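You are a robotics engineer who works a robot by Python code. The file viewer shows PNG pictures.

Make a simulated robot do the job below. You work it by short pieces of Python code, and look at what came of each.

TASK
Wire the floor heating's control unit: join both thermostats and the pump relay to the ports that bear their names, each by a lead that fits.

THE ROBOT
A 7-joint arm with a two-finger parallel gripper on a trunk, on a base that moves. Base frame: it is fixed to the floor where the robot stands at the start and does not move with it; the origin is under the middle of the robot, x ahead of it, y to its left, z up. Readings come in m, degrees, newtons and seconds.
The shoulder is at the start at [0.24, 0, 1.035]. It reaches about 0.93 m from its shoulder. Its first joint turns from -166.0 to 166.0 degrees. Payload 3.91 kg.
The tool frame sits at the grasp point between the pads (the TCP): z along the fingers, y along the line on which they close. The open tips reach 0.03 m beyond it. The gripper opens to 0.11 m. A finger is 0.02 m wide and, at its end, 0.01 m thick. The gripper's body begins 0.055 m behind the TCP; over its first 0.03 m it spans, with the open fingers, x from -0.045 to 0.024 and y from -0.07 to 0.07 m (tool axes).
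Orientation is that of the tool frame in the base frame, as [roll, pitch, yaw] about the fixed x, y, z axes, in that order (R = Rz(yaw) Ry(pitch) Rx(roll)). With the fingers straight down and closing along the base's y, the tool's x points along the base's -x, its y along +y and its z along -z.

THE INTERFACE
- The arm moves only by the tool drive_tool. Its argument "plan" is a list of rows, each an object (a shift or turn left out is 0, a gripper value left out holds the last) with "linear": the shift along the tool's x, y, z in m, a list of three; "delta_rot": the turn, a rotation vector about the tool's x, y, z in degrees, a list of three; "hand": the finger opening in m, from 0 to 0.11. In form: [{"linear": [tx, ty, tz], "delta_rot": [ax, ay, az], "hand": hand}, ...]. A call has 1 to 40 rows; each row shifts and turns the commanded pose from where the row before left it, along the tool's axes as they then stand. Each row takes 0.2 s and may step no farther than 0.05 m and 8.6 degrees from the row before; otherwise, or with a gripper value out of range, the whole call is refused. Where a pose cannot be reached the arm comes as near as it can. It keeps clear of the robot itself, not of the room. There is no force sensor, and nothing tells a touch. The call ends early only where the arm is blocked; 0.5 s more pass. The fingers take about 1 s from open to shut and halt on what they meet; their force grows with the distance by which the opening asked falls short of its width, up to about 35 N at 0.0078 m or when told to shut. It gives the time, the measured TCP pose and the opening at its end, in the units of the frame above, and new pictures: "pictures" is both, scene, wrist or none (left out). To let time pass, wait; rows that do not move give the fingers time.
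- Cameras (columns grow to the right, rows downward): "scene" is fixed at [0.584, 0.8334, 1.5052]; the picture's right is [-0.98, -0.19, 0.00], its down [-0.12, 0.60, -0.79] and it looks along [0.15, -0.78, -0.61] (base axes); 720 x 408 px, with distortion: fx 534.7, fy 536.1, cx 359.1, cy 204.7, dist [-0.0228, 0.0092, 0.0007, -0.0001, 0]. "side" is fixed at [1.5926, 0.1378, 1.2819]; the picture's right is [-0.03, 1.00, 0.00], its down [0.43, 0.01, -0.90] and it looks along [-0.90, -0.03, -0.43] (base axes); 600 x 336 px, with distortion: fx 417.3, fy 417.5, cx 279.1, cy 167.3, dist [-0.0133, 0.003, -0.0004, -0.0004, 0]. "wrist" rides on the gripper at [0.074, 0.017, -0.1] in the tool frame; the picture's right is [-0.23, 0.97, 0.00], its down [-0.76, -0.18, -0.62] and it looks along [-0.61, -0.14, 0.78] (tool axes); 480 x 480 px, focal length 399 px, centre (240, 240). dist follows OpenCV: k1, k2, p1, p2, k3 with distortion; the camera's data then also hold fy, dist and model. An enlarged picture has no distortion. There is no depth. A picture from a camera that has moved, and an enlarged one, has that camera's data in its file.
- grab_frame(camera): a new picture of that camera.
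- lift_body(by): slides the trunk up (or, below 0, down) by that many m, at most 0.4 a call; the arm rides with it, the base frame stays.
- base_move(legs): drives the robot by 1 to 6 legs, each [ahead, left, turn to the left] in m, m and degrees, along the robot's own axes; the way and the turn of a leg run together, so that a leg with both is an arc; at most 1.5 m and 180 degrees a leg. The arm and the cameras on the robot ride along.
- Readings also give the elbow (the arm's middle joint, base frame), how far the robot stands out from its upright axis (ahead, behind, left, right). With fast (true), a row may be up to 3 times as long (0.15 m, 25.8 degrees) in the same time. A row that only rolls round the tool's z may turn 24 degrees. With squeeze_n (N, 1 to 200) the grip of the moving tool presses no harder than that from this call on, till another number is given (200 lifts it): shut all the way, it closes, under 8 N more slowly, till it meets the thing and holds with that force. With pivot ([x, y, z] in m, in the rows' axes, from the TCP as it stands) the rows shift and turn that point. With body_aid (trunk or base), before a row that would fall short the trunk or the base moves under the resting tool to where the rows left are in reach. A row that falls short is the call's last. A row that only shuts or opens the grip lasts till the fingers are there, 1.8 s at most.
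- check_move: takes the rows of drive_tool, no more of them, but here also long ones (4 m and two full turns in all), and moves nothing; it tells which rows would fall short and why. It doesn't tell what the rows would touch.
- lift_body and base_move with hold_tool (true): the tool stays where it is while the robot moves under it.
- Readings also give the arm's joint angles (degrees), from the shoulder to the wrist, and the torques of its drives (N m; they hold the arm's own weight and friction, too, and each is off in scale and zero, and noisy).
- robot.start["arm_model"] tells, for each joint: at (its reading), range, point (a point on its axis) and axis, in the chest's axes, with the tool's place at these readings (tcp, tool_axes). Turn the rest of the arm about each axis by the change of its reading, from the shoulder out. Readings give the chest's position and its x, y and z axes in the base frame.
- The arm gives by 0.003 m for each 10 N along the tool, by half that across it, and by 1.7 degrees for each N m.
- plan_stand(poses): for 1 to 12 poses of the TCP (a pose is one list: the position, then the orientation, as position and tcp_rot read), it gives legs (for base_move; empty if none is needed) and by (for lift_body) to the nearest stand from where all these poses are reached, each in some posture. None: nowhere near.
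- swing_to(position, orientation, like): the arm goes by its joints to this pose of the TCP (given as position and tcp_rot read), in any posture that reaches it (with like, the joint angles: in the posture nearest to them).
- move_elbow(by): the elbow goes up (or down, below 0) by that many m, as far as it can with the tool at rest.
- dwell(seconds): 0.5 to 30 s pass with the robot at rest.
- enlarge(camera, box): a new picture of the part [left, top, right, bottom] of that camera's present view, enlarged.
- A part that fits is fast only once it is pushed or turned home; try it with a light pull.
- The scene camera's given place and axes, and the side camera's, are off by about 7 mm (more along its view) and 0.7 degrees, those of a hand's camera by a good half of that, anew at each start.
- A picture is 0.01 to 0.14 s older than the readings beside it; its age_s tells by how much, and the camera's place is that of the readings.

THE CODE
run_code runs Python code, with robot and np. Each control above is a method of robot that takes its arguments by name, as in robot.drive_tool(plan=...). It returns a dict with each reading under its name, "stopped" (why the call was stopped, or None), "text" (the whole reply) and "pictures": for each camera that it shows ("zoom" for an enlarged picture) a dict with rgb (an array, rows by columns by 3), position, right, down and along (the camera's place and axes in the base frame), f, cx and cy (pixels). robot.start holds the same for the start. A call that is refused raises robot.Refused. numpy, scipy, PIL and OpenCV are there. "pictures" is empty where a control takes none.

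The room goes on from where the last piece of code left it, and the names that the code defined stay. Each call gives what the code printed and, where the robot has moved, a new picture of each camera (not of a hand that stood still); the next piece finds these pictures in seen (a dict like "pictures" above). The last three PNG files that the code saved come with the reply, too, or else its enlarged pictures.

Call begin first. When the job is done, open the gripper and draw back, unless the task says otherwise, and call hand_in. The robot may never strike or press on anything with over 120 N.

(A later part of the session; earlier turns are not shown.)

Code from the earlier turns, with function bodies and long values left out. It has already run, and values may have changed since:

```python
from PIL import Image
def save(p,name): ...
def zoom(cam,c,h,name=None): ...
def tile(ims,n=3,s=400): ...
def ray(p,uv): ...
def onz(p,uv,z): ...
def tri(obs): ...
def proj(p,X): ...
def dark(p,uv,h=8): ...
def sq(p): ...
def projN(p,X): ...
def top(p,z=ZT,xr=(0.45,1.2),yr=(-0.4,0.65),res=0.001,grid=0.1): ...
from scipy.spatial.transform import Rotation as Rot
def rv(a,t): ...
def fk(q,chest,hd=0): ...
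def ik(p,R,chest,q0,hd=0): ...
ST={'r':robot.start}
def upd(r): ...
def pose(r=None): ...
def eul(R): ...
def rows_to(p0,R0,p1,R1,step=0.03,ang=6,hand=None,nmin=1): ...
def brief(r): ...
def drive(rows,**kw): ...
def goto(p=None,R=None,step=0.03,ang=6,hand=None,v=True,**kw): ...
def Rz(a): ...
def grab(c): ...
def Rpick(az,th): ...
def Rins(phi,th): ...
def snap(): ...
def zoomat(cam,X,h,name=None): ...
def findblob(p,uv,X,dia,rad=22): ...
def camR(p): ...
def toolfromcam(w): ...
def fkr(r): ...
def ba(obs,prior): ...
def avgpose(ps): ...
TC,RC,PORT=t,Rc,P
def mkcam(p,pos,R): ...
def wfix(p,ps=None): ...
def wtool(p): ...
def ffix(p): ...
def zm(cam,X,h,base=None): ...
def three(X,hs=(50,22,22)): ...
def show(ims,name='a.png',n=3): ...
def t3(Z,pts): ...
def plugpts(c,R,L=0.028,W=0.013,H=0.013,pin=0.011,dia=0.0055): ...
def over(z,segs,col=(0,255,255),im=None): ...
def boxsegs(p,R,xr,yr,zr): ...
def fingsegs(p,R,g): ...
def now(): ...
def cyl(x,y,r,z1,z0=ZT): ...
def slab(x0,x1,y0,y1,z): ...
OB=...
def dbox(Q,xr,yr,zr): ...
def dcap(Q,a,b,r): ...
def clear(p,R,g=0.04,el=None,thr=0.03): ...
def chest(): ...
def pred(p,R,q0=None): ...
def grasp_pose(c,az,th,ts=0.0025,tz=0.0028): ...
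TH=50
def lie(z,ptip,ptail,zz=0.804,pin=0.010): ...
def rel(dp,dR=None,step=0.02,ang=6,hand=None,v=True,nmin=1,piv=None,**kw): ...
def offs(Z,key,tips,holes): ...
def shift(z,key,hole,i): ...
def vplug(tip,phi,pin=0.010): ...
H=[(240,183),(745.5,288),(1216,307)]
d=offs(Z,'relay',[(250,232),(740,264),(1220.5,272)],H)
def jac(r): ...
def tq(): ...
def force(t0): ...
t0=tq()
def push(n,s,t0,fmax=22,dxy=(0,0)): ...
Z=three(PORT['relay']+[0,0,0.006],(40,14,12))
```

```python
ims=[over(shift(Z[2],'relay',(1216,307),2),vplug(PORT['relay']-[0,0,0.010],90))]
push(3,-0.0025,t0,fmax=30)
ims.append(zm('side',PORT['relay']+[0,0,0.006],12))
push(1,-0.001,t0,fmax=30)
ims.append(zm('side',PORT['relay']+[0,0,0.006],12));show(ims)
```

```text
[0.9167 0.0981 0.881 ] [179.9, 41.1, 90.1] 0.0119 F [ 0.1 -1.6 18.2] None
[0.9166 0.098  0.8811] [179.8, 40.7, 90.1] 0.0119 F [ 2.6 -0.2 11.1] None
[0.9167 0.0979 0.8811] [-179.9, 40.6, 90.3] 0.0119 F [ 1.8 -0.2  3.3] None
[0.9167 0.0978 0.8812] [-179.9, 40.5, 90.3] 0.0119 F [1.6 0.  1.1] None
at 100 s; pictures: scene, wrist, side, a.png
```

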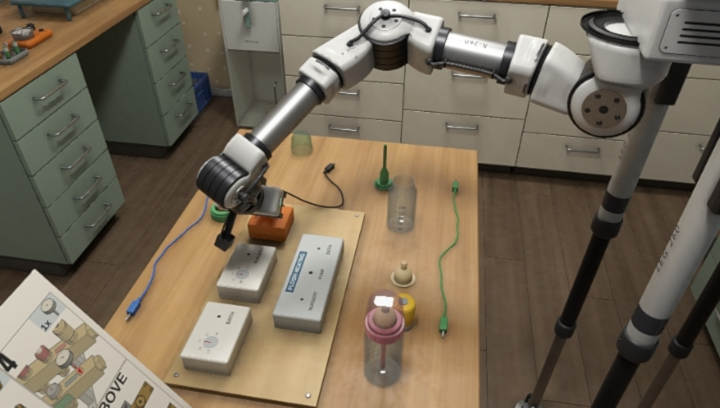

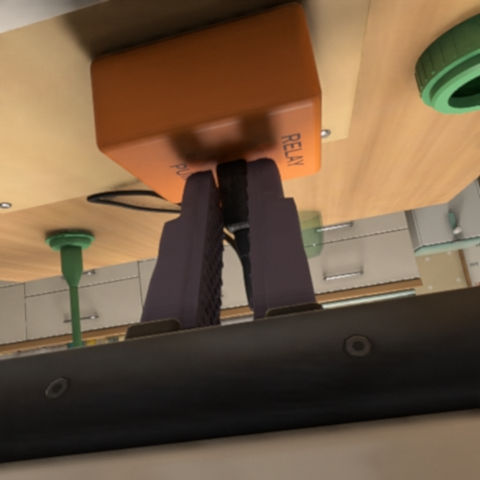

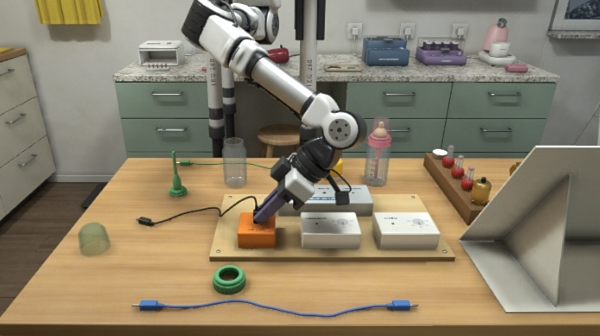

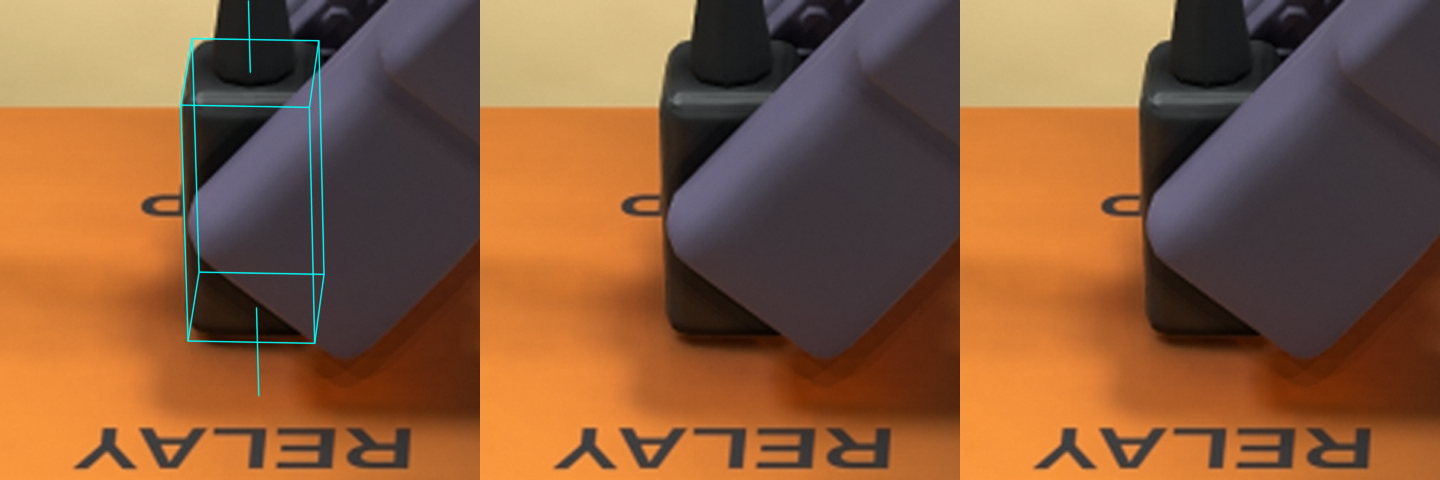

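```python
push(2,-0.001,t0,fmax=30)
ims=[zm('side',PORT['relay']+[0,0,0.006],12)]
push(1,0.002,t0,fmax=30)
push(5,0.002,t0,fmax=27)
ims.append(zm('side',PORT['relay']+[0,0,0.006],12))
push(4,-0.0025,t0,fmax=40)
ims.append(zm('side',PORT['relay']+[0,0,0.006],12));show(ims)
```

```text
[0.9167 0.0977 0.8812] [-179.8, 40.3, 90.4] 0.0119 F [ 1.3  0.3 -1. ] None
[0.9168 0.0976 0.8813] [-179.8, 40.2, 90.4] 0.0119 F [ 0.4  0.4 -3.1] None
[0.9168 0.0976 0.8813] [-179.9, 40.3, 90.3] 0.0119 F [-1.2  0.1  2.2] None
[0.9167 0.0978 0.8812] [-179.9, 40.4, 90.3] 0.0119 F [-1.  -0.5  7.9] None
[0.9167 0.0979 0.8811] [-180.0, 40.6, 90.2] 0.0119 F [-1.7  0.8 12.7] None
[0.9167 0.098  0.8811] [180.0, 40.7, 90.2] 0.0119 F [-2.  -1.4 16.9] None
[0.9166 0.0982 0.881 ] [179.8, 41.0, 90.1] 0.0119 F [-1.  -2.4 20.7] None
[0.9166 0.0983 0.8809] [179.7, 41.2, 89.9] 0.0119 F [ 1.7 -1.4 24.1] None
[0.9165 0.0982 0.881 ] [179.7, 41.1, 90.0] 0.0119 F [ 1.3  0.  19.9] None
[0.9167 0.0981 0.881 ] [179.9, 40.9, 90.2] 0.0119 F [ 0.2 -1.1 12.2] None
[0.9167 0.098  0.8811] [-179.9, 40.7, 90.2] 0.0119 F [ 0.8 -0.9  7.4] None
[0.9167 0.0978 0.8812] [-179.9, 40.5, 90.3] 0.0119 F [1.1 0.1 0.2] None
at 107 s; pictures: scene, wrist, side, a.png
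```

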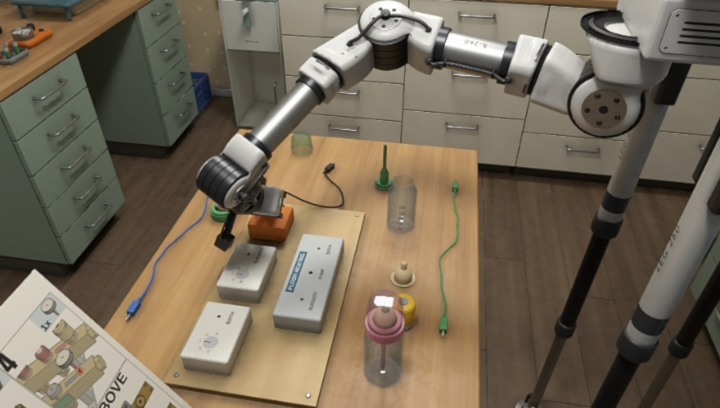

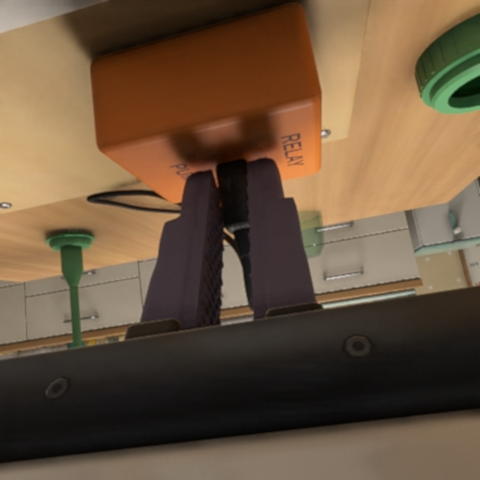

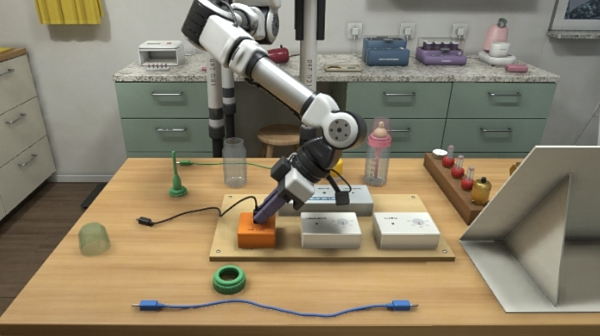

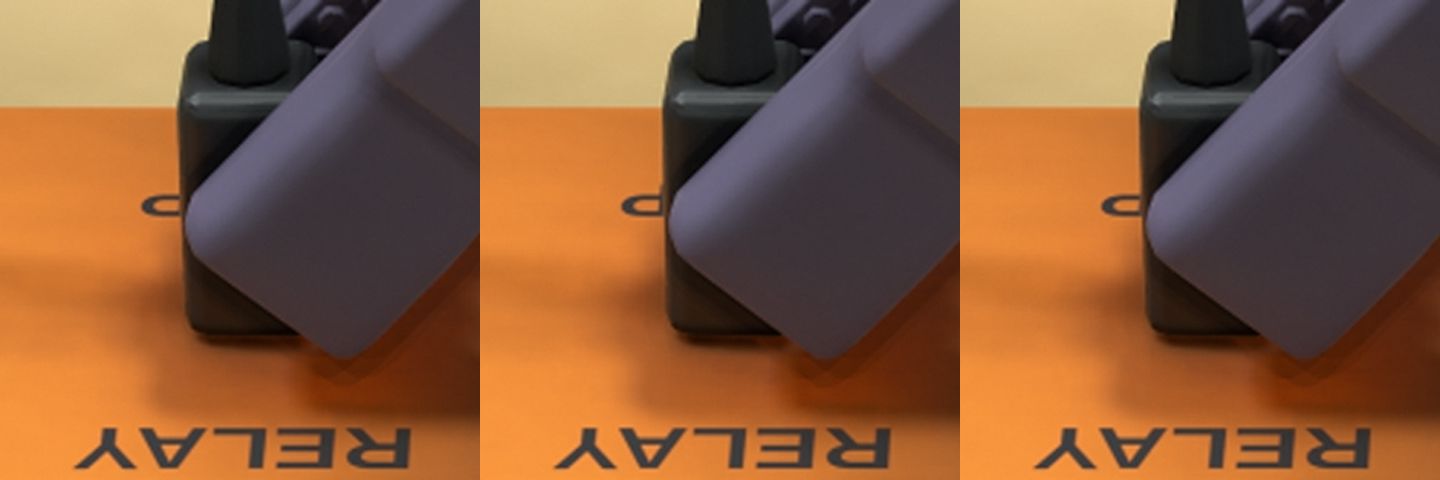

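```python
def release(g=0.03,back=0.06):
    drive([{'hand':g},{}])
    p,R=pose();return rel(-R[:,2]*back,step=0.012)
release()
r=rel([0,0.02,0.10],step=0.025)
r=goto([0.88,0.05,1.12],Rins(60,85),step=0.025)
Z=[zm('scene',PORT['relay']+[0,0,0.015],22),zm('side',PORT['relay']+[0,0,0.015],22),zm('scene',[0.87,-0.17,0.804],22),zm('side',[0.87,-0.17,0.804],22)];show(Z,n=2)
```

```text
t 109.5 p [0.9164 0.1345 0.9245] rot [-179.8, 39.9, 90.5] g 0.0298 q [12.9, 101.3, -114.8, 77.7, -92.3, 103.7, -29.8] el [0.7143, -0.0084, 1.2036] stop None
t 111.0 p [0.9157 0.1574 1.0245] rot [-179.8, 39.9, 90.5] g 0.0298 q [10.8, 111.0, -112.5, 76.1, -84.6, 108.8, -33.5] el [0.7005, 0.0115, 1.2604] stop None
t 113.1 p [0.882  0.0503 1.1207] rot [179.9, 5.2, 59.9] g 0.0298 q [45.3, 114.1, -87.3, 89.6, -67.4, 97.7, -14.4] el [0.6188, -0.1655, 1.2955] stop None
  err mm [2.  0.3 0.7] deg [-0.223   0.0139 -0.0911]
at 113 s; pictures: scene, wrist, side, a.png
```

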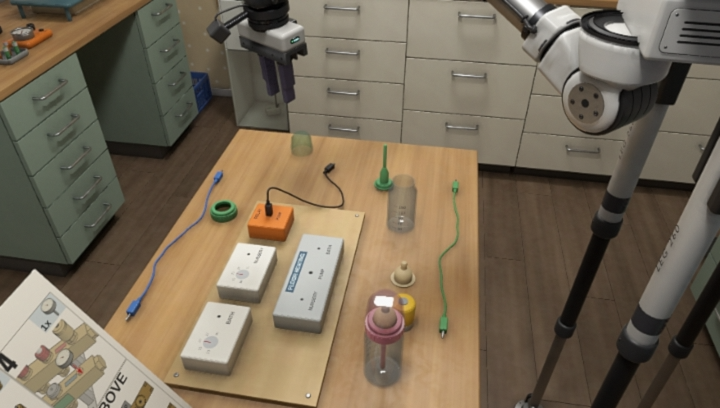

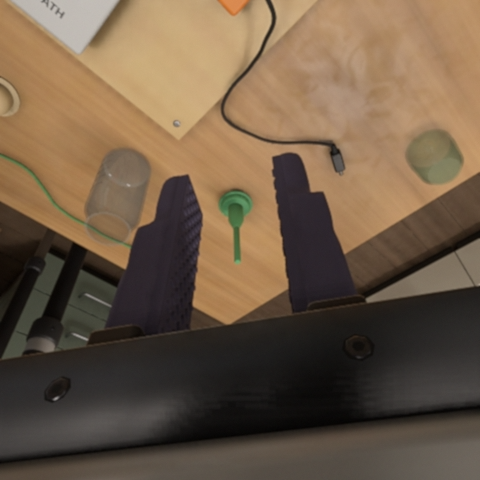

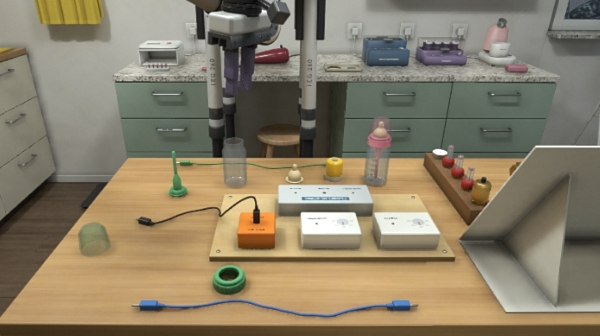

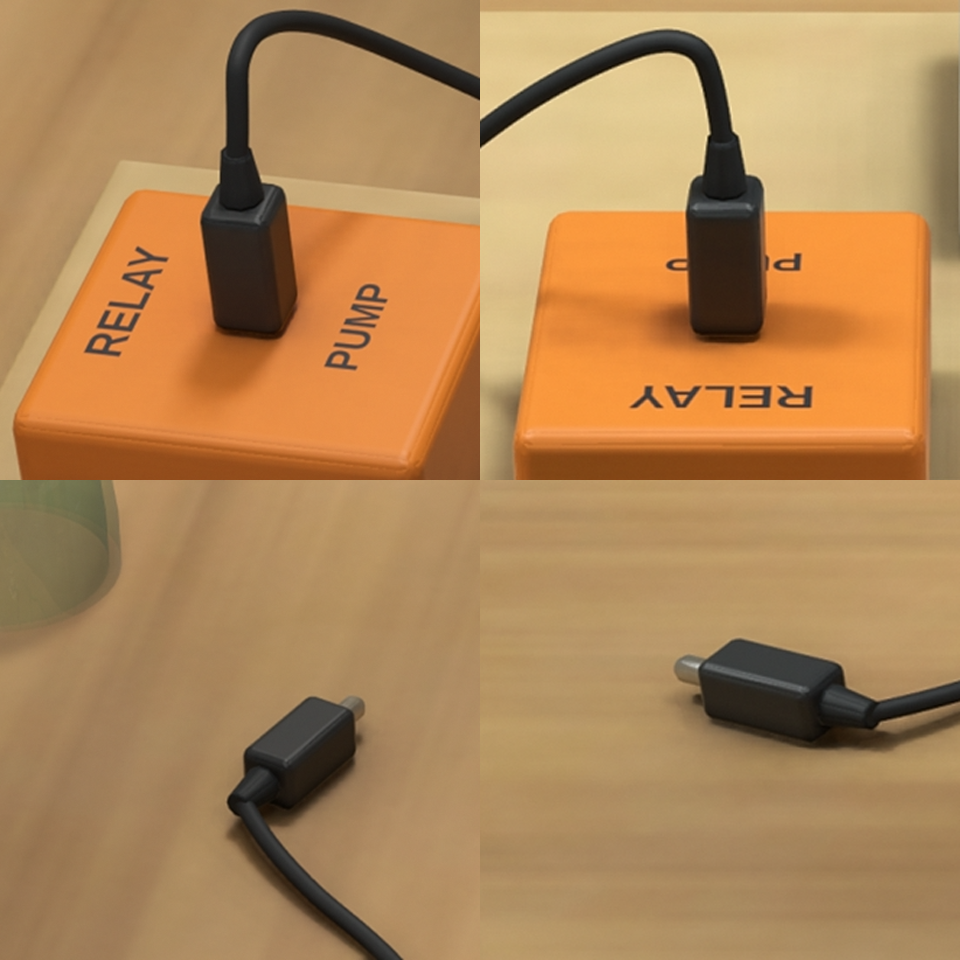

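```python
tip,e=tri([(Z[2],(360,226)),(Z[3],(678-480,188))]);tail,e2=tri([(Z[2],(236,322)),(Z[3],(876-480,234))]);print(tip,tail,e,e2)
cB_=(tip+tail)/2;azB=np.degrees(np.arctan2(*(tip-tail)[1::-1]));print(cB_,azB)
OB['plug_relay']=cyl(*PORT['relay'][:2],0.008,0.915,0.846)
for az in (azB,azB+10,azB+20):
    pg,Rg=grasp_pose([cB_[0],cB_[1],0.804],az,TH)
    for q0 in ([45,100,-90,90,-80,80,150],[45,100,-90,90,-80,80,-170]):
        q,e,el=pred(pg,Rg,q0);print(az,q.round(),round(e,2),el,clear(pg,Rg,0.036,el,0.04))
```

```text
[ 0.8494 -0.1855  0.8029] [ 0.866  -0.1416  0.8045] [np.float64(8.704311921045703e-05), np.float64(8.70431192104399e-05)] [np.float64(0.00043462656921240564), np.float64(0.0004346265692122112)]
[ 0.8577 -0.1635  0.8037] -110.73243004180434
-110.73243004180434 [  37.   95. -126.   81. -101.  100.  155.] 0.0 [ 0.6636 -0.1571  1.1558] ['table/tip 1', 'table/fing 18', 'plug_relay/wrist 24', 'table/motor 28', 'plug_relay/fore 29', 'table/body 36']
-110.73243004180434 [  29.  109. -145.   98.  -99.   82. -170.] 79.51 [ 0.6763 -0.1132  1.2325] ['table/tip 1', 'table/fing 18', 'plug_relay/wrist 24', 'table/motor 28', 'plug_relay/fore 29', 'table/body 36']
-100.73243004180434 [  40.   96. -126.   89. -108.   98.  152.] 0.0 [ 0.6544 -0.1701  1.1631] ['table/tip 1', 'table/fing 18', 'plug_relay/wrist 22', 'plug_relay/fore 27', 'table/motor 28', 'table/body 36']
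-100.73243004180434 [  31.  109. -145.  104. -108.   80. -170.] 80.67 [ 0.6709 -0.1207  1.2384] ['table/tip 1', 'table/fing 18', 'plug_relay/wrist 22', 'plug_relay/fore 27', 'table/motor 28', 'table/body 36']
-90.73243004180434 [  43.   97. -125.   96. -116.   96.  148.] 0.0 [ 0.6423 -0.1858  1.1664] ['table/tip 1', 'table/fing 18', 'table/motor 28', 'plug_relay/wrist 34', 'table/body 36', 'plug_relay/fore 39']
-90.73243004180434 [  33.  110. -145.  110. -117.   80. -170.] 82.58 [ 0.6641 -0.1305  1.2431] ['table/tip 1', 'table/fing 18', 'table/motor 28', 'plug_relay/wrist 34', 'table/body 36', 'plug_relay/fore 39']
at 113 s; pictures: none, as the robot has not moved
```

```python
pg,Rg=grasp_pose([cB_[0],cB_[1],0.804],azB,TH)
r=goto([0.87,-0.05,1.05],Rpick(-20,0),step=0.03,ang=7,hand=0.036)
r=goto([0.87,-0.12,0.99],Rpick(azB,15),step=0.03,ang=7)
r=goto(pg+[0,0,0.09],Rg,step=0.02,ang=5);print(clear(*pose(),0.036,r['elbow'],0.05))
r=goto(pg+[0,0,0.025],Rg,step=0.015);print(clear(*pose(),0.036,r['elbow'],0.05))
Z=three(cB_,(70,25,25));show(Z)
```

```text
t 115.9 p [ 0.87   -0.0511  1.0497] rot [179.8, -0.2, -19.9] g 0.0357 q [60.3, 108.4, -90.1, 97.2, -72.0, 87.6, 56.5] el [0.5602, -0.2367, 1.2614] stop None
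  err mm [ 0.  -1.1 -0.3] deg [-0.2562 -0.1198  0.0997]
t 119.2 p [ 0.87   -0.1189  0.9919] rot [179.7, -14.9, -110.9] g 0.0357 q [57.5, 110.3, -103.1, 93.9, -78.8, 88.5, 143.8] el [0.5712, -0.228, 1.2629] stop None
  err mm [0.  1.1 1.9] deg [ 0.1965  0.2354 -0.245 ]
t 121.3 p [ 0.8659 -0.1441  0.916 ] rot [-179.7, -49.8, -110.9] g 0.0357 q [39.0, 106.5, -124.9, 87.2, -93.5, 101.6, 152.3] el [0.653, -0.1565, 1.2281] stop None
  err mm [ 0.5416 -0.8136 -1.0478] deg [ 0.1183 -0.2517  0.0619]
[]
t 122.7 p [ 0.8641 -0.1421  0.8517] rot [-179.7, -49.8, -110.9] g 0.0357 q [36.8, 100.1, -128.4, 83.9, -96.7, 98.5, 154.9] el [0.6633, -0.1527, 1.1864] stop None
  err mm [-1.2584  1.1864 -0.3478] deg [ 0.1183 -0.2517  0.0619]
['table/tip 26', 'plug_relay/wrist 40', 'table/fing 43', 'plug_relay/fore 45']
at 123 s; pictures: scene, wrist, side, a.png
```

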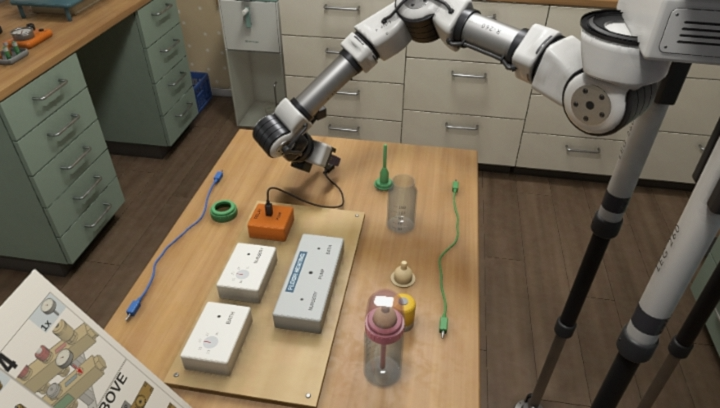

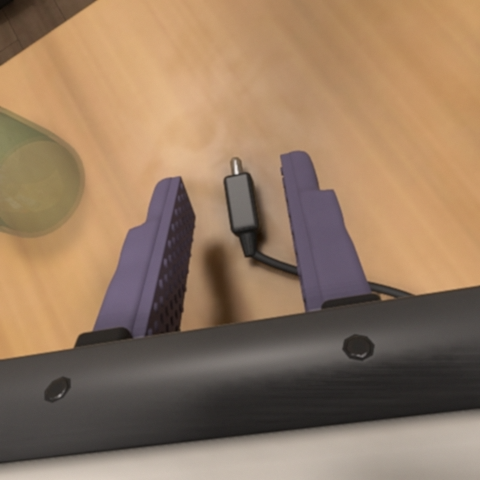

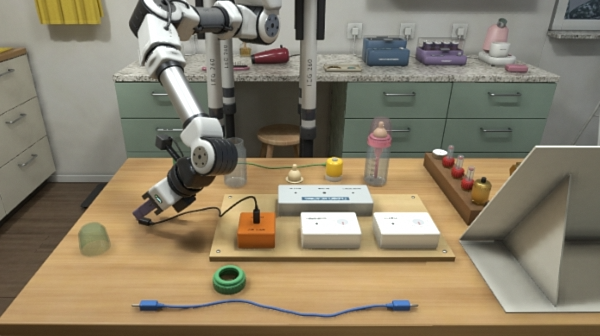

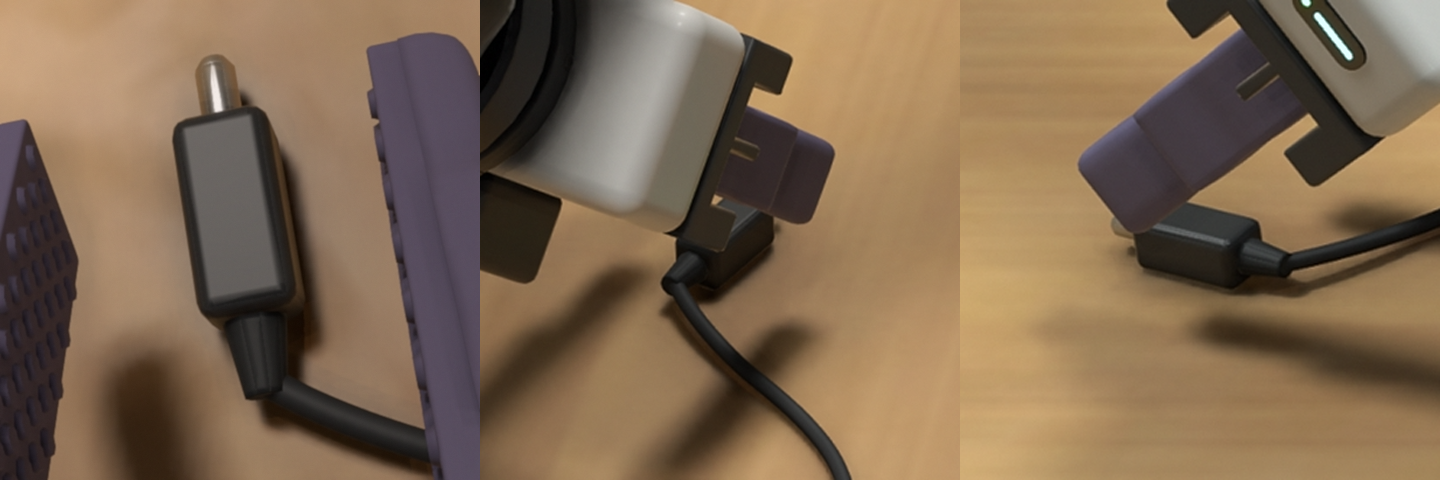

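```python
def descend(z,ptip,ptail,above=0.003,zz=0.804,pin=0.010,turn=True,th=None):
    c,az=lie(z,ptip,ptail,zz,pin)
    pw,Rw=toolfromcam(grab('wrist'));pg,Rg=grasp_pose(c,az,th or TH);d=pg-pw;d[2]=pg[2]-now()[0][2]+above
    dR=Rg@Rw.T;print('d',d,'dR',np.degrees(Rot.from_matrix(dR).as_rotvec()))
    if not turn: d=d+(Rg-Rw)@[0,0,0.0315];dR=None
    rel(d,dR,step=0.008);print('left',pg-now()[0]);return c
c=descend(Z[0],(214,55),(263,398))
Z=three(c,(70,20,20));show(Z)
```

```text
len 0.04725176520500729 c [ 0.8568 -0.166   0.804 ] az -111.36337511107523
d [ 0.0006 -0.0041 -0.0219] dR [-0.0619  0.1711 -0.8021]
t 123.6 p [ 0.866  -0.1464  0.8303] rot [179.6, -50.1, -110.8] g 0.0357 q [35.9, 97.5, -129.7, 80.9, -97.5, 97.6, 154.4] el [0.6665, -0.1489, 1.172] stop None
left [-0.0017  0.0006 -0.0029]
at 124 s; pictures: scene, wrist, side, a.png
```

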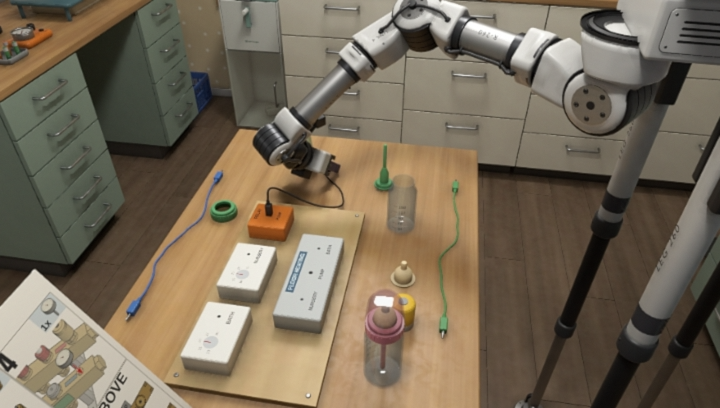

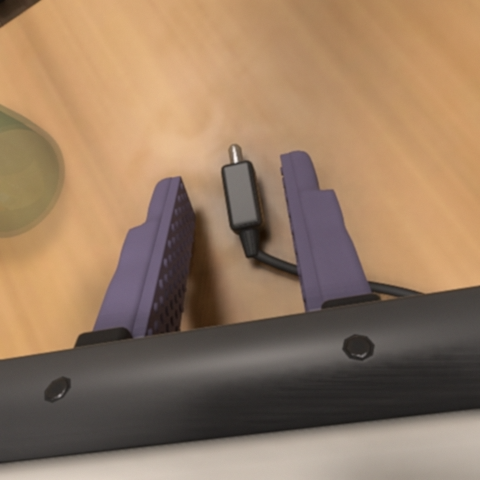

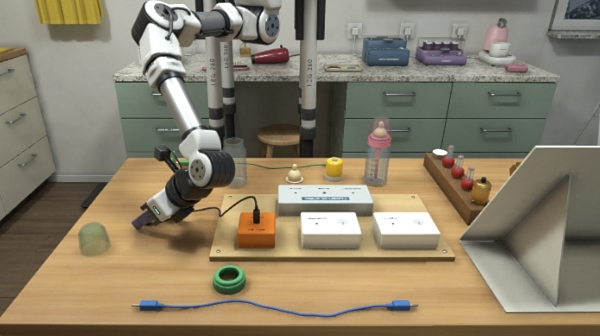

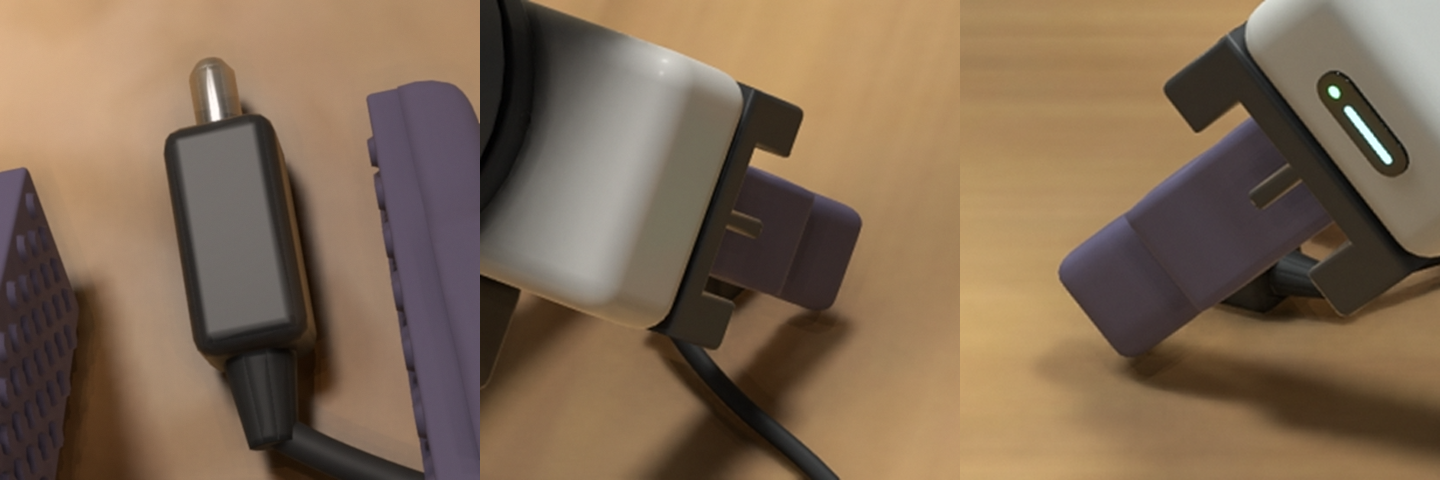

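```python
c=descend(Z[0],(211,58),(271,446),above=0.0005,turn=False)
r=drive([{'hand':0.016},{},{'hand':0.0},{},{}]);brief(r)
rel([0,0,0.03],step=0.01)
Z=three(c+[0,0,0.03],(70,20,20));show(Z)
```

```text
len 0.0469157835806832 c [ 0.8571 -0.1659  0.804 ] az -111.32707090004091
d [-0.0017  0.0009 -0.0024] dR [ 0.0703 -0.2654 -0.1797]
t 124.3 p [ 0.864  -0.1457  0.8274] rot [179.7, -50.1, -111.4] g 0.0357 q [35.8, 97.3, -129.7, 80.8, -97.4, 97.7, 155.0] el [0.6681, -0.1483, 1.1667] stop None
left [ 0.0011  0.0004 -0.0004]
t 126.0 p [ 0.8641 -0.1455  0.8273] rot [179.8, -50.2, -111.3] g 0.0117 q [35.8, 97.3, -129.7, 80.8, -97.4, 97.6, 155.0] el [0.6681, -0.1483, 1.1667] stop None
t 127.2 p [ 0.8638 -0.1461  0.8569] rot [179.8, -50.1, -111.2] g 0.0117 q [37.0, 100.5, -128.2, 83.4, -95.9, 99.1, 154.4] el [0.6626, -0.1518, 1.1892] stop None
at 127 s; pictures: scene, wrist, side, a.png
```

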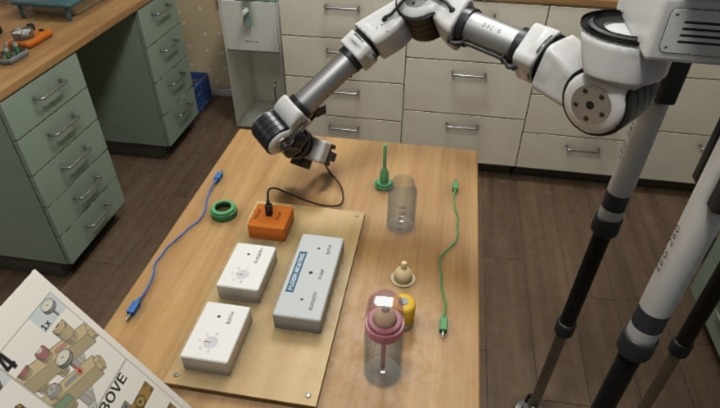

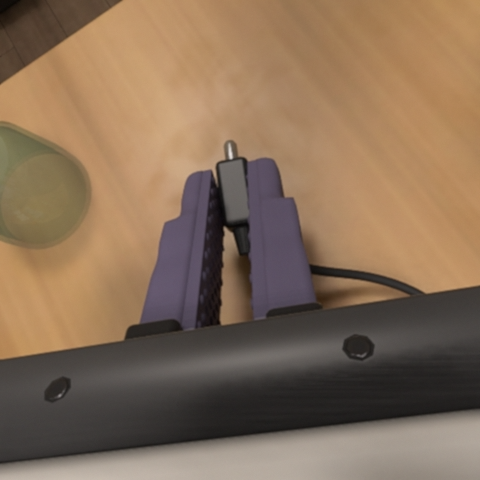

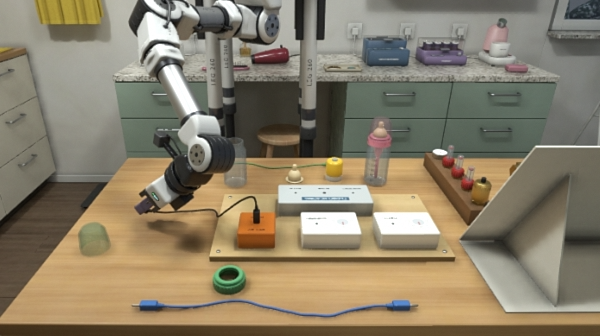

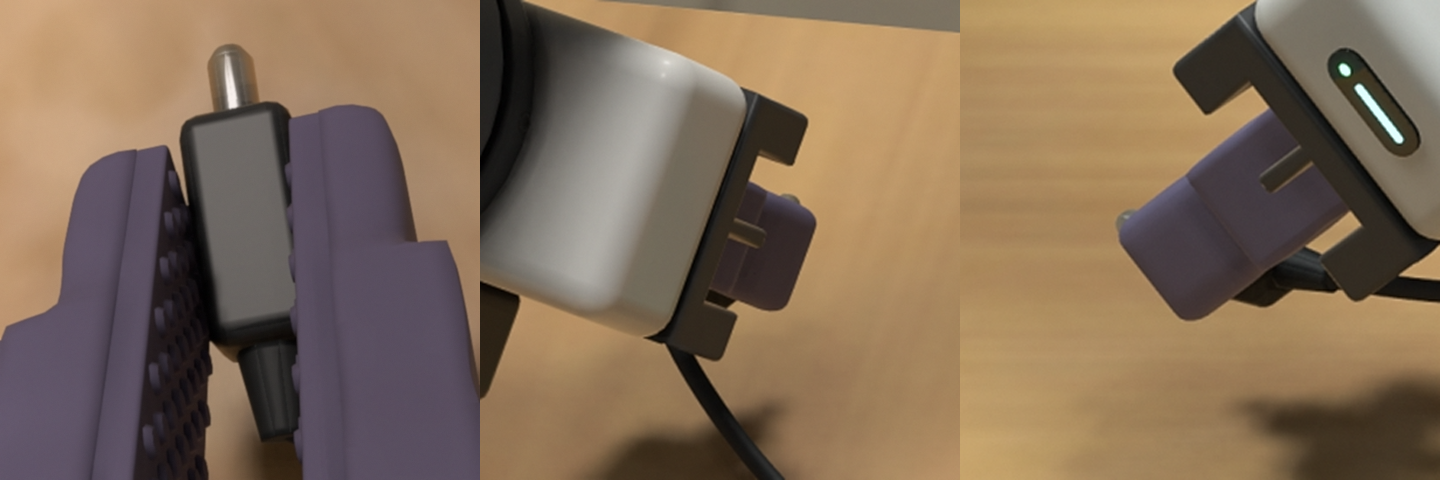

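```python
r=goto([0.855,-0.08,0.97],Rpick(-111,30),step=0.012,ang=4)
r=goto([0.85,-0.03,1.08],Rpick(-100,5),step=0.012,ang=4)
a=grab('side')['rgb']
r=goto([0.89,-0.01,1.09],Rpick(0,5),step=0.012,ang=5)
b=grab('side')['rgb']
r=goto([0.86,0.06,1.09],Rpick(100,0),step=0.012,ang=5)
Image.fromarray(np.hstack([a,b]).astype(np.uint8)).save('a.png')
```

```text
t 129.8 p [ 0.8555 -0.0802  0.9711] rot [179.8, -30.1, -110.8] g 0.0117 q [47.0, 111.6, -110.4, 96.2, -82.5, 95.8, 154.1] el [0.6155, -0.1861, 1.2649] stop None
  err mm [ 0.5 -0.2  1.1] deg [-0.0317  0.1974  0.0998]
t 132.4 p [ 0.8512 -0.0296  1.0794] rot [-179.9, -5.0, -100.0] g 0.0117 q [59.0, 110.8, -86.6, 100.6, -72.1, 93.3, 142.0] el [0.5647, -0.2294, 1.2731] stop None
  err mm [ 1.2  0.4 -0.6] deg [-0.0173 -0.0981  0.0087]
t 136.8 p [ 0.8881 -0.0115  1.0909] rot [-179.9, -5.0, 0.0] g 0.0117 q [55.5, 102.6, -79.5, 96.2, -79.6, 95.1, 42.8] el [0.5857, -0.2306, 1.2326] stop None
  err mm [-1.9 -1.5  0.9] deg [ 0.0996 -0.      0.0087]
t 141.5 p [0.8594 0.0605 1.0886] rot [180.0, 0.3, 99.8] g 0.0118 q [48.6, 102.0, -78.6, 99.0, -76.3, 99.3, -47.1] el [0.6152, -0.1975, 1.2276] stop None
  err mm [-0.6  0.5 -1.4] deg [-0.2955 -0.0516 -0.2   ]
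at 142 s; pictures: scene, wrist, side, a.png
```

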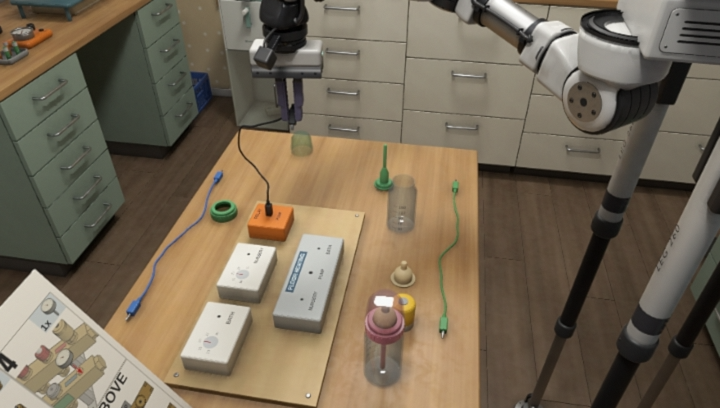

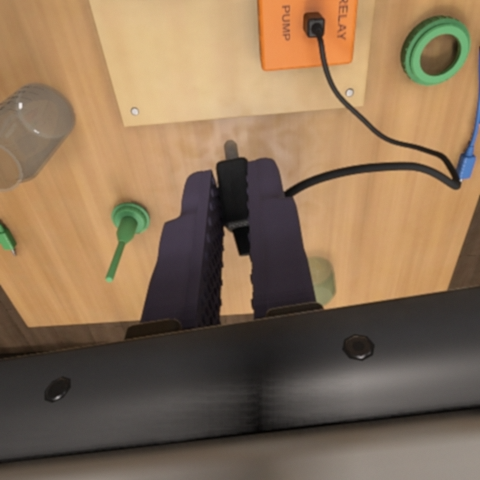

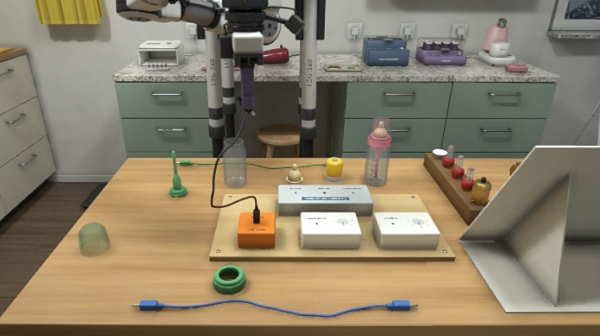

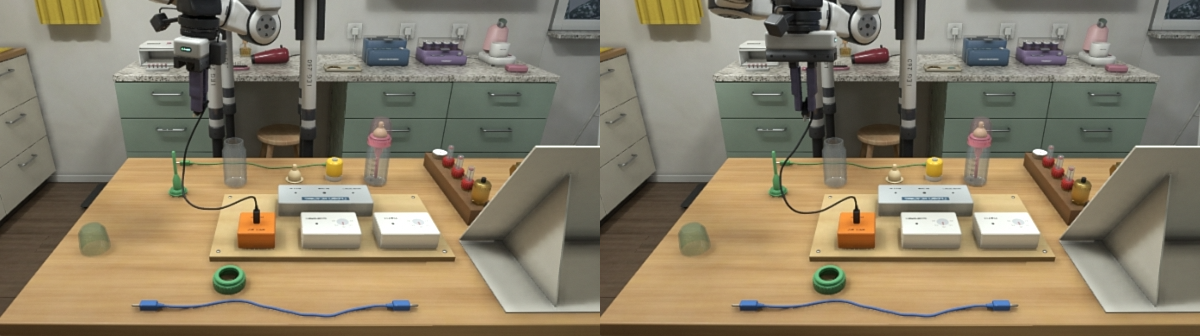

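```python
Ri=Rins(105,50)
r=goto([0.82,0.17,1.04],Rins(105,60),step=0.012,ang=4)
a=grab('side')['rgb'];b=grab('scene')['rgb']
TIP=np.array([0.0120,0.0003,0.048])
pt=PORT['cP']+[0,0,0.012]-Ri@TIP
print(clear(pt-[0,0,0.022],Ri,0.03,pred(pt,Ri)[2],0.05))
r=goto(pt+[0,0,0.04],Ri,step=0.012,ang=4)
Image.fromarray(a.astype(np.uint8)).save('a.png');Image.fromarray(b.astype(np.uint8)).save('b.png')
```

```text
t 144.2 p [0.8191 0.1718 1.0396] rot [179.5, 30.3, 104.9] g 0.0117 q [25.1, 109.8, -94.9, 105.1, -86.3, 107.3, -28.3] el [0.6825, -0.0724, 1.2647] stop None
  err mm [-0.9  1.8 -0.4] deg [-0.1783 -0.4951  0.1511]
['ctl/tip 4', 'ctl/fing 24', 'pink/body 39', 'board/tip 40', 'pink/wrist 43', 'ctl/body 50']
t 146.6 p [0.7919 0.2346 0.9425] rot [-179.5, 39.7, 105.3] g 0.0117 q [6.6, 108.3, -113.0, 100.6, -86.1, 103.0, -17.0] el [0.7053, 0.0323, 1.2431] stop None
  err mm [0.734  0.1482 0.1262] deg [ 0.1893  0.4489 -0.0204]
at 147 s; pictures: scene, wrist, side, a.png, b.png
```

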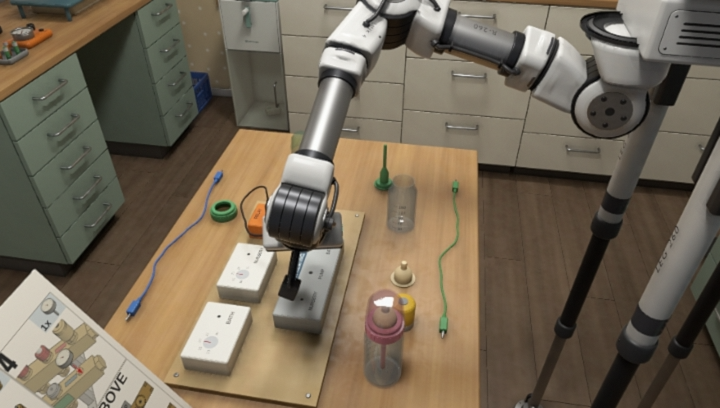

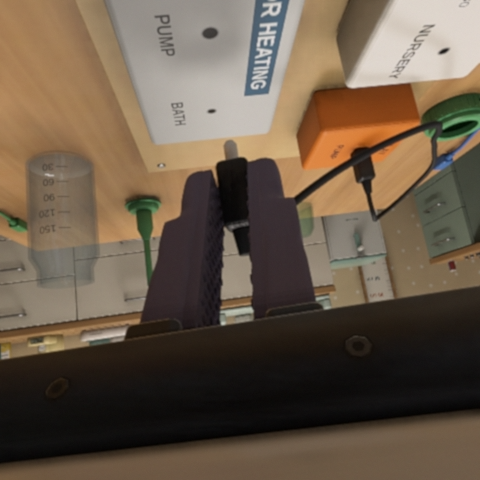

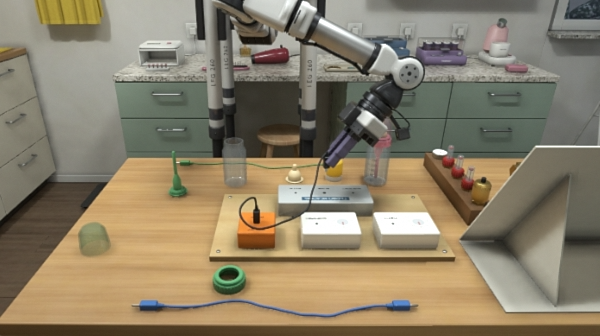

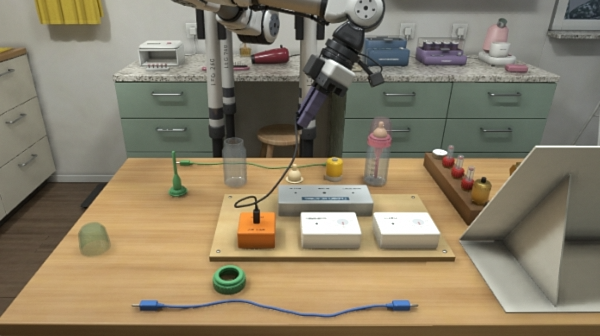

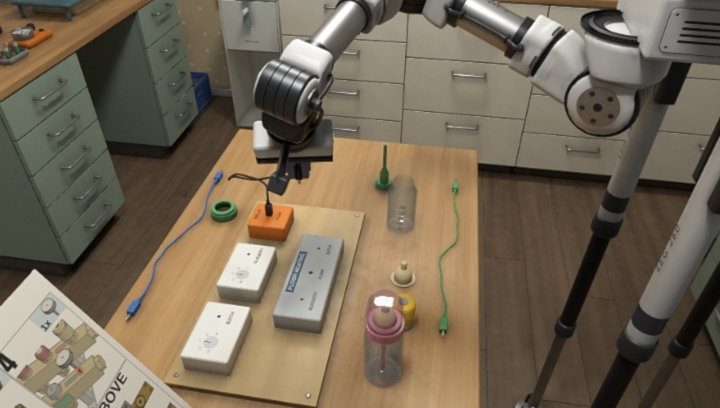

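```python
r=goto(pt,Ri,step=0.008)
Z=three(PORT['cP']+[0,0,0.012],(55,20,16));show(Z)
```

```text
t 148.1 p [0.7908 0.2341 0.9022] rot [-180.0, 40.1, 105.0] g 0.0117 q [5.1, 104.8, -116.3, 99.7, -89.2, 100.9, -15.0] el [0.7152, 0.0402, 1.2226] stop None
  err mm [-0.366  -0.3518 -0.1738] deg [-0.0966 -0.0259 -0.    ]
at 148 s; pictures: scene, wrist, side, a.png
```

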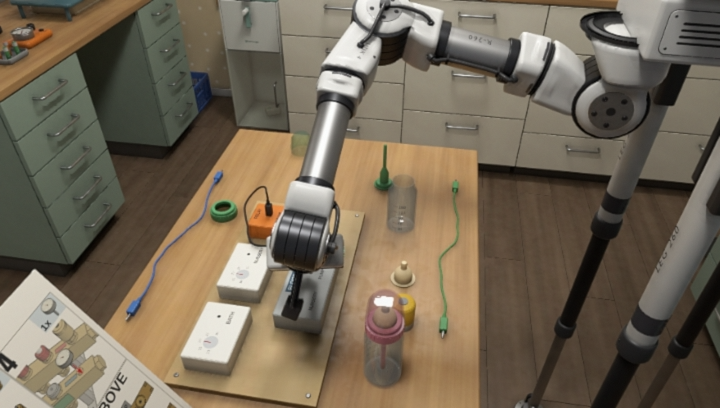

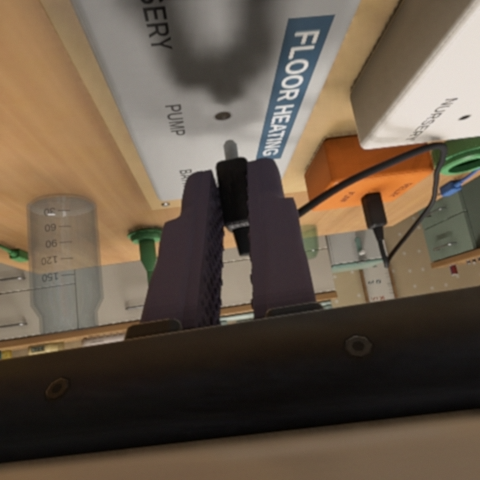

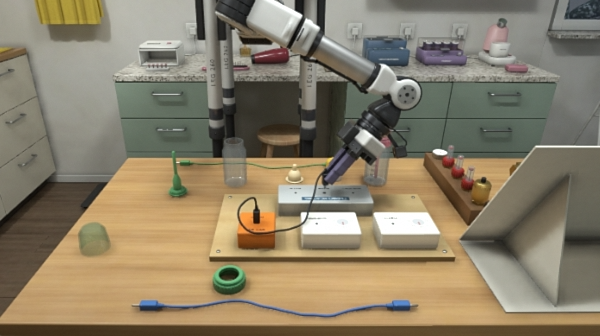

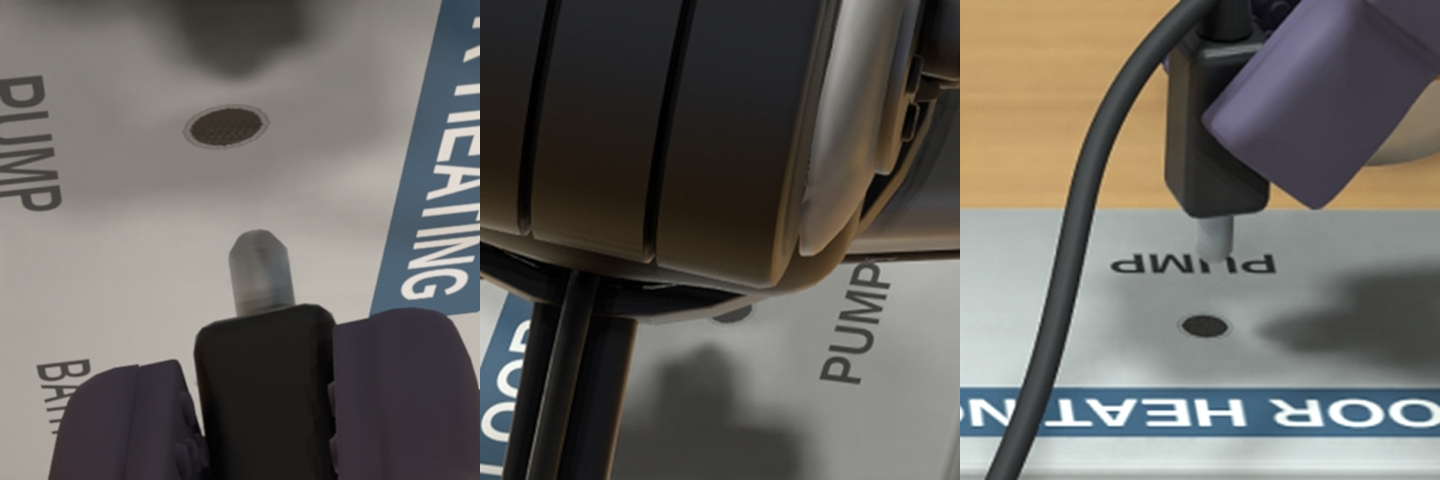

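```python
H=[(226,126.5),None,(1205,326)]
d=offs(Z,'cP',[(256,234),None,(1214.5,260)],H)
ims=[over(shift(Z[i],'cP',H[i],i),vplug(PORT['cP']+d,105)) for i in (0,2)]
rel([-d[0],-d[1],0.003-d[2]],step=0.005)
Z=three(PORT['cP']+[0,0,0.006],(40,14,12));show(Z+ims)
```

```text
tip-hole mm [ 1.1033  0.7601 11.3552] res [-0.0085  0.0206  0.0098  0.0208]
t 148.8 p [0.7915 0.2323 0.8965] rot [179.9, 40.1, 105.0] g 0.0117 q [5.1, 104.2, -116.9, 99.8, -89.7, 100.5, -14.6] el [0.7144, 0.041, 1.2149] stop None
at 149 s; pictures: scene, wrist, side, a.png
```

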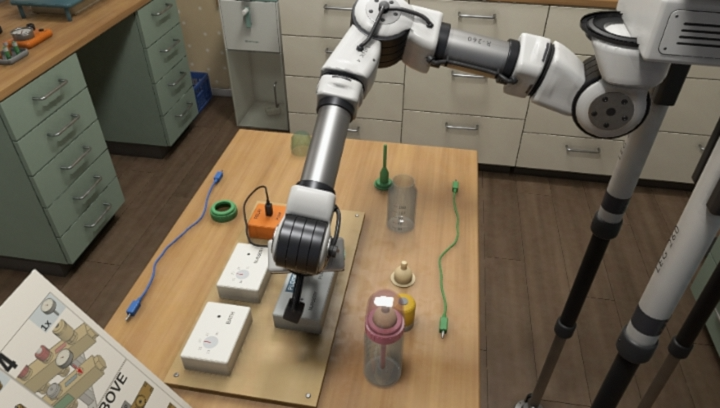

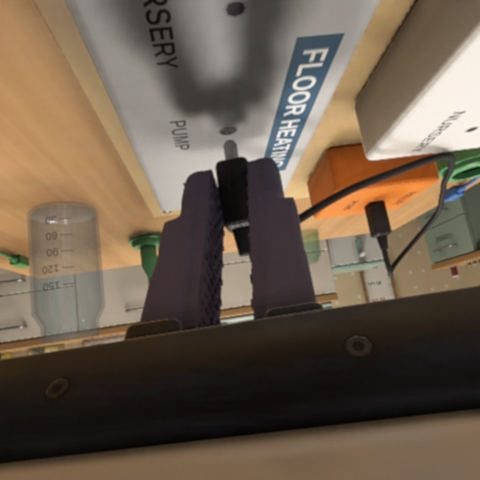

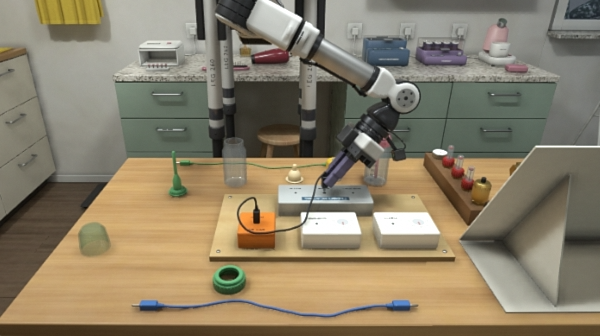

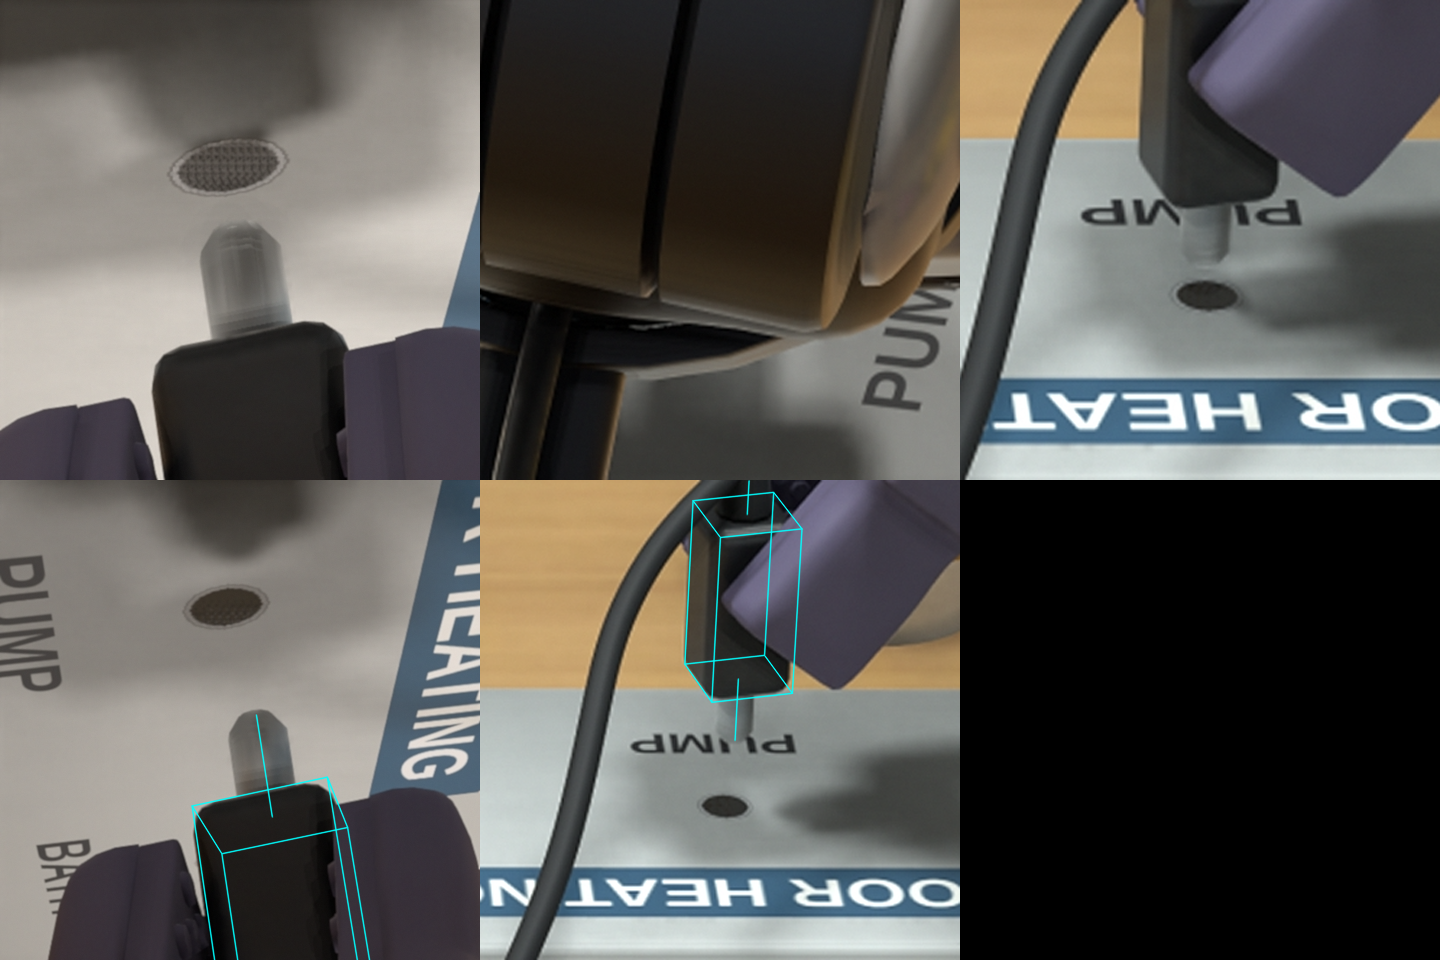

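```python
H=[(228,167),None,(1207,295.5)]
d=offs(Z,'cP',[(238.5,227),None,(1205.5,260)],H)
rel([-d[0],-d[1],-0.002]);t0=tq()
push(3,0.003,t0,fmax=10)
Z=three(PORT['cP']+[0,0,0.006],(40,14,12));show(Z)
```

```text
tip-hole mm [ 0.0577 -0.319   4.2669] res [-0.0406  0.0974  0.0464  0.0973]
t 149.3 p [0.7902 0.233  0.8935] rot [179.9, 40.1, 105.0] g 0.0117 q [4.9, 103.9, -117.0, 99.7, -89.8, 100.4, -14.3] el [0.715, 0.0404, 1.2159] stop None
[0.7909 0.2329 0.8903] [179.7, 40.2, 104.9] 0.0117 F [ 0.6 -2.4  2.6] None
[0.7918 0.2334 0.8885] [179.6, 40.4, 104.7] 0.0117 F [ 2.8 -0.2  4.2] None
[0.7907 0.2334 0.8867] [179.5, 40.5, 104.6] 0.0117 F [ 1.6 -1.1 10.7] None
at 151 s; pictures: scene, wrist, side, a.png
```

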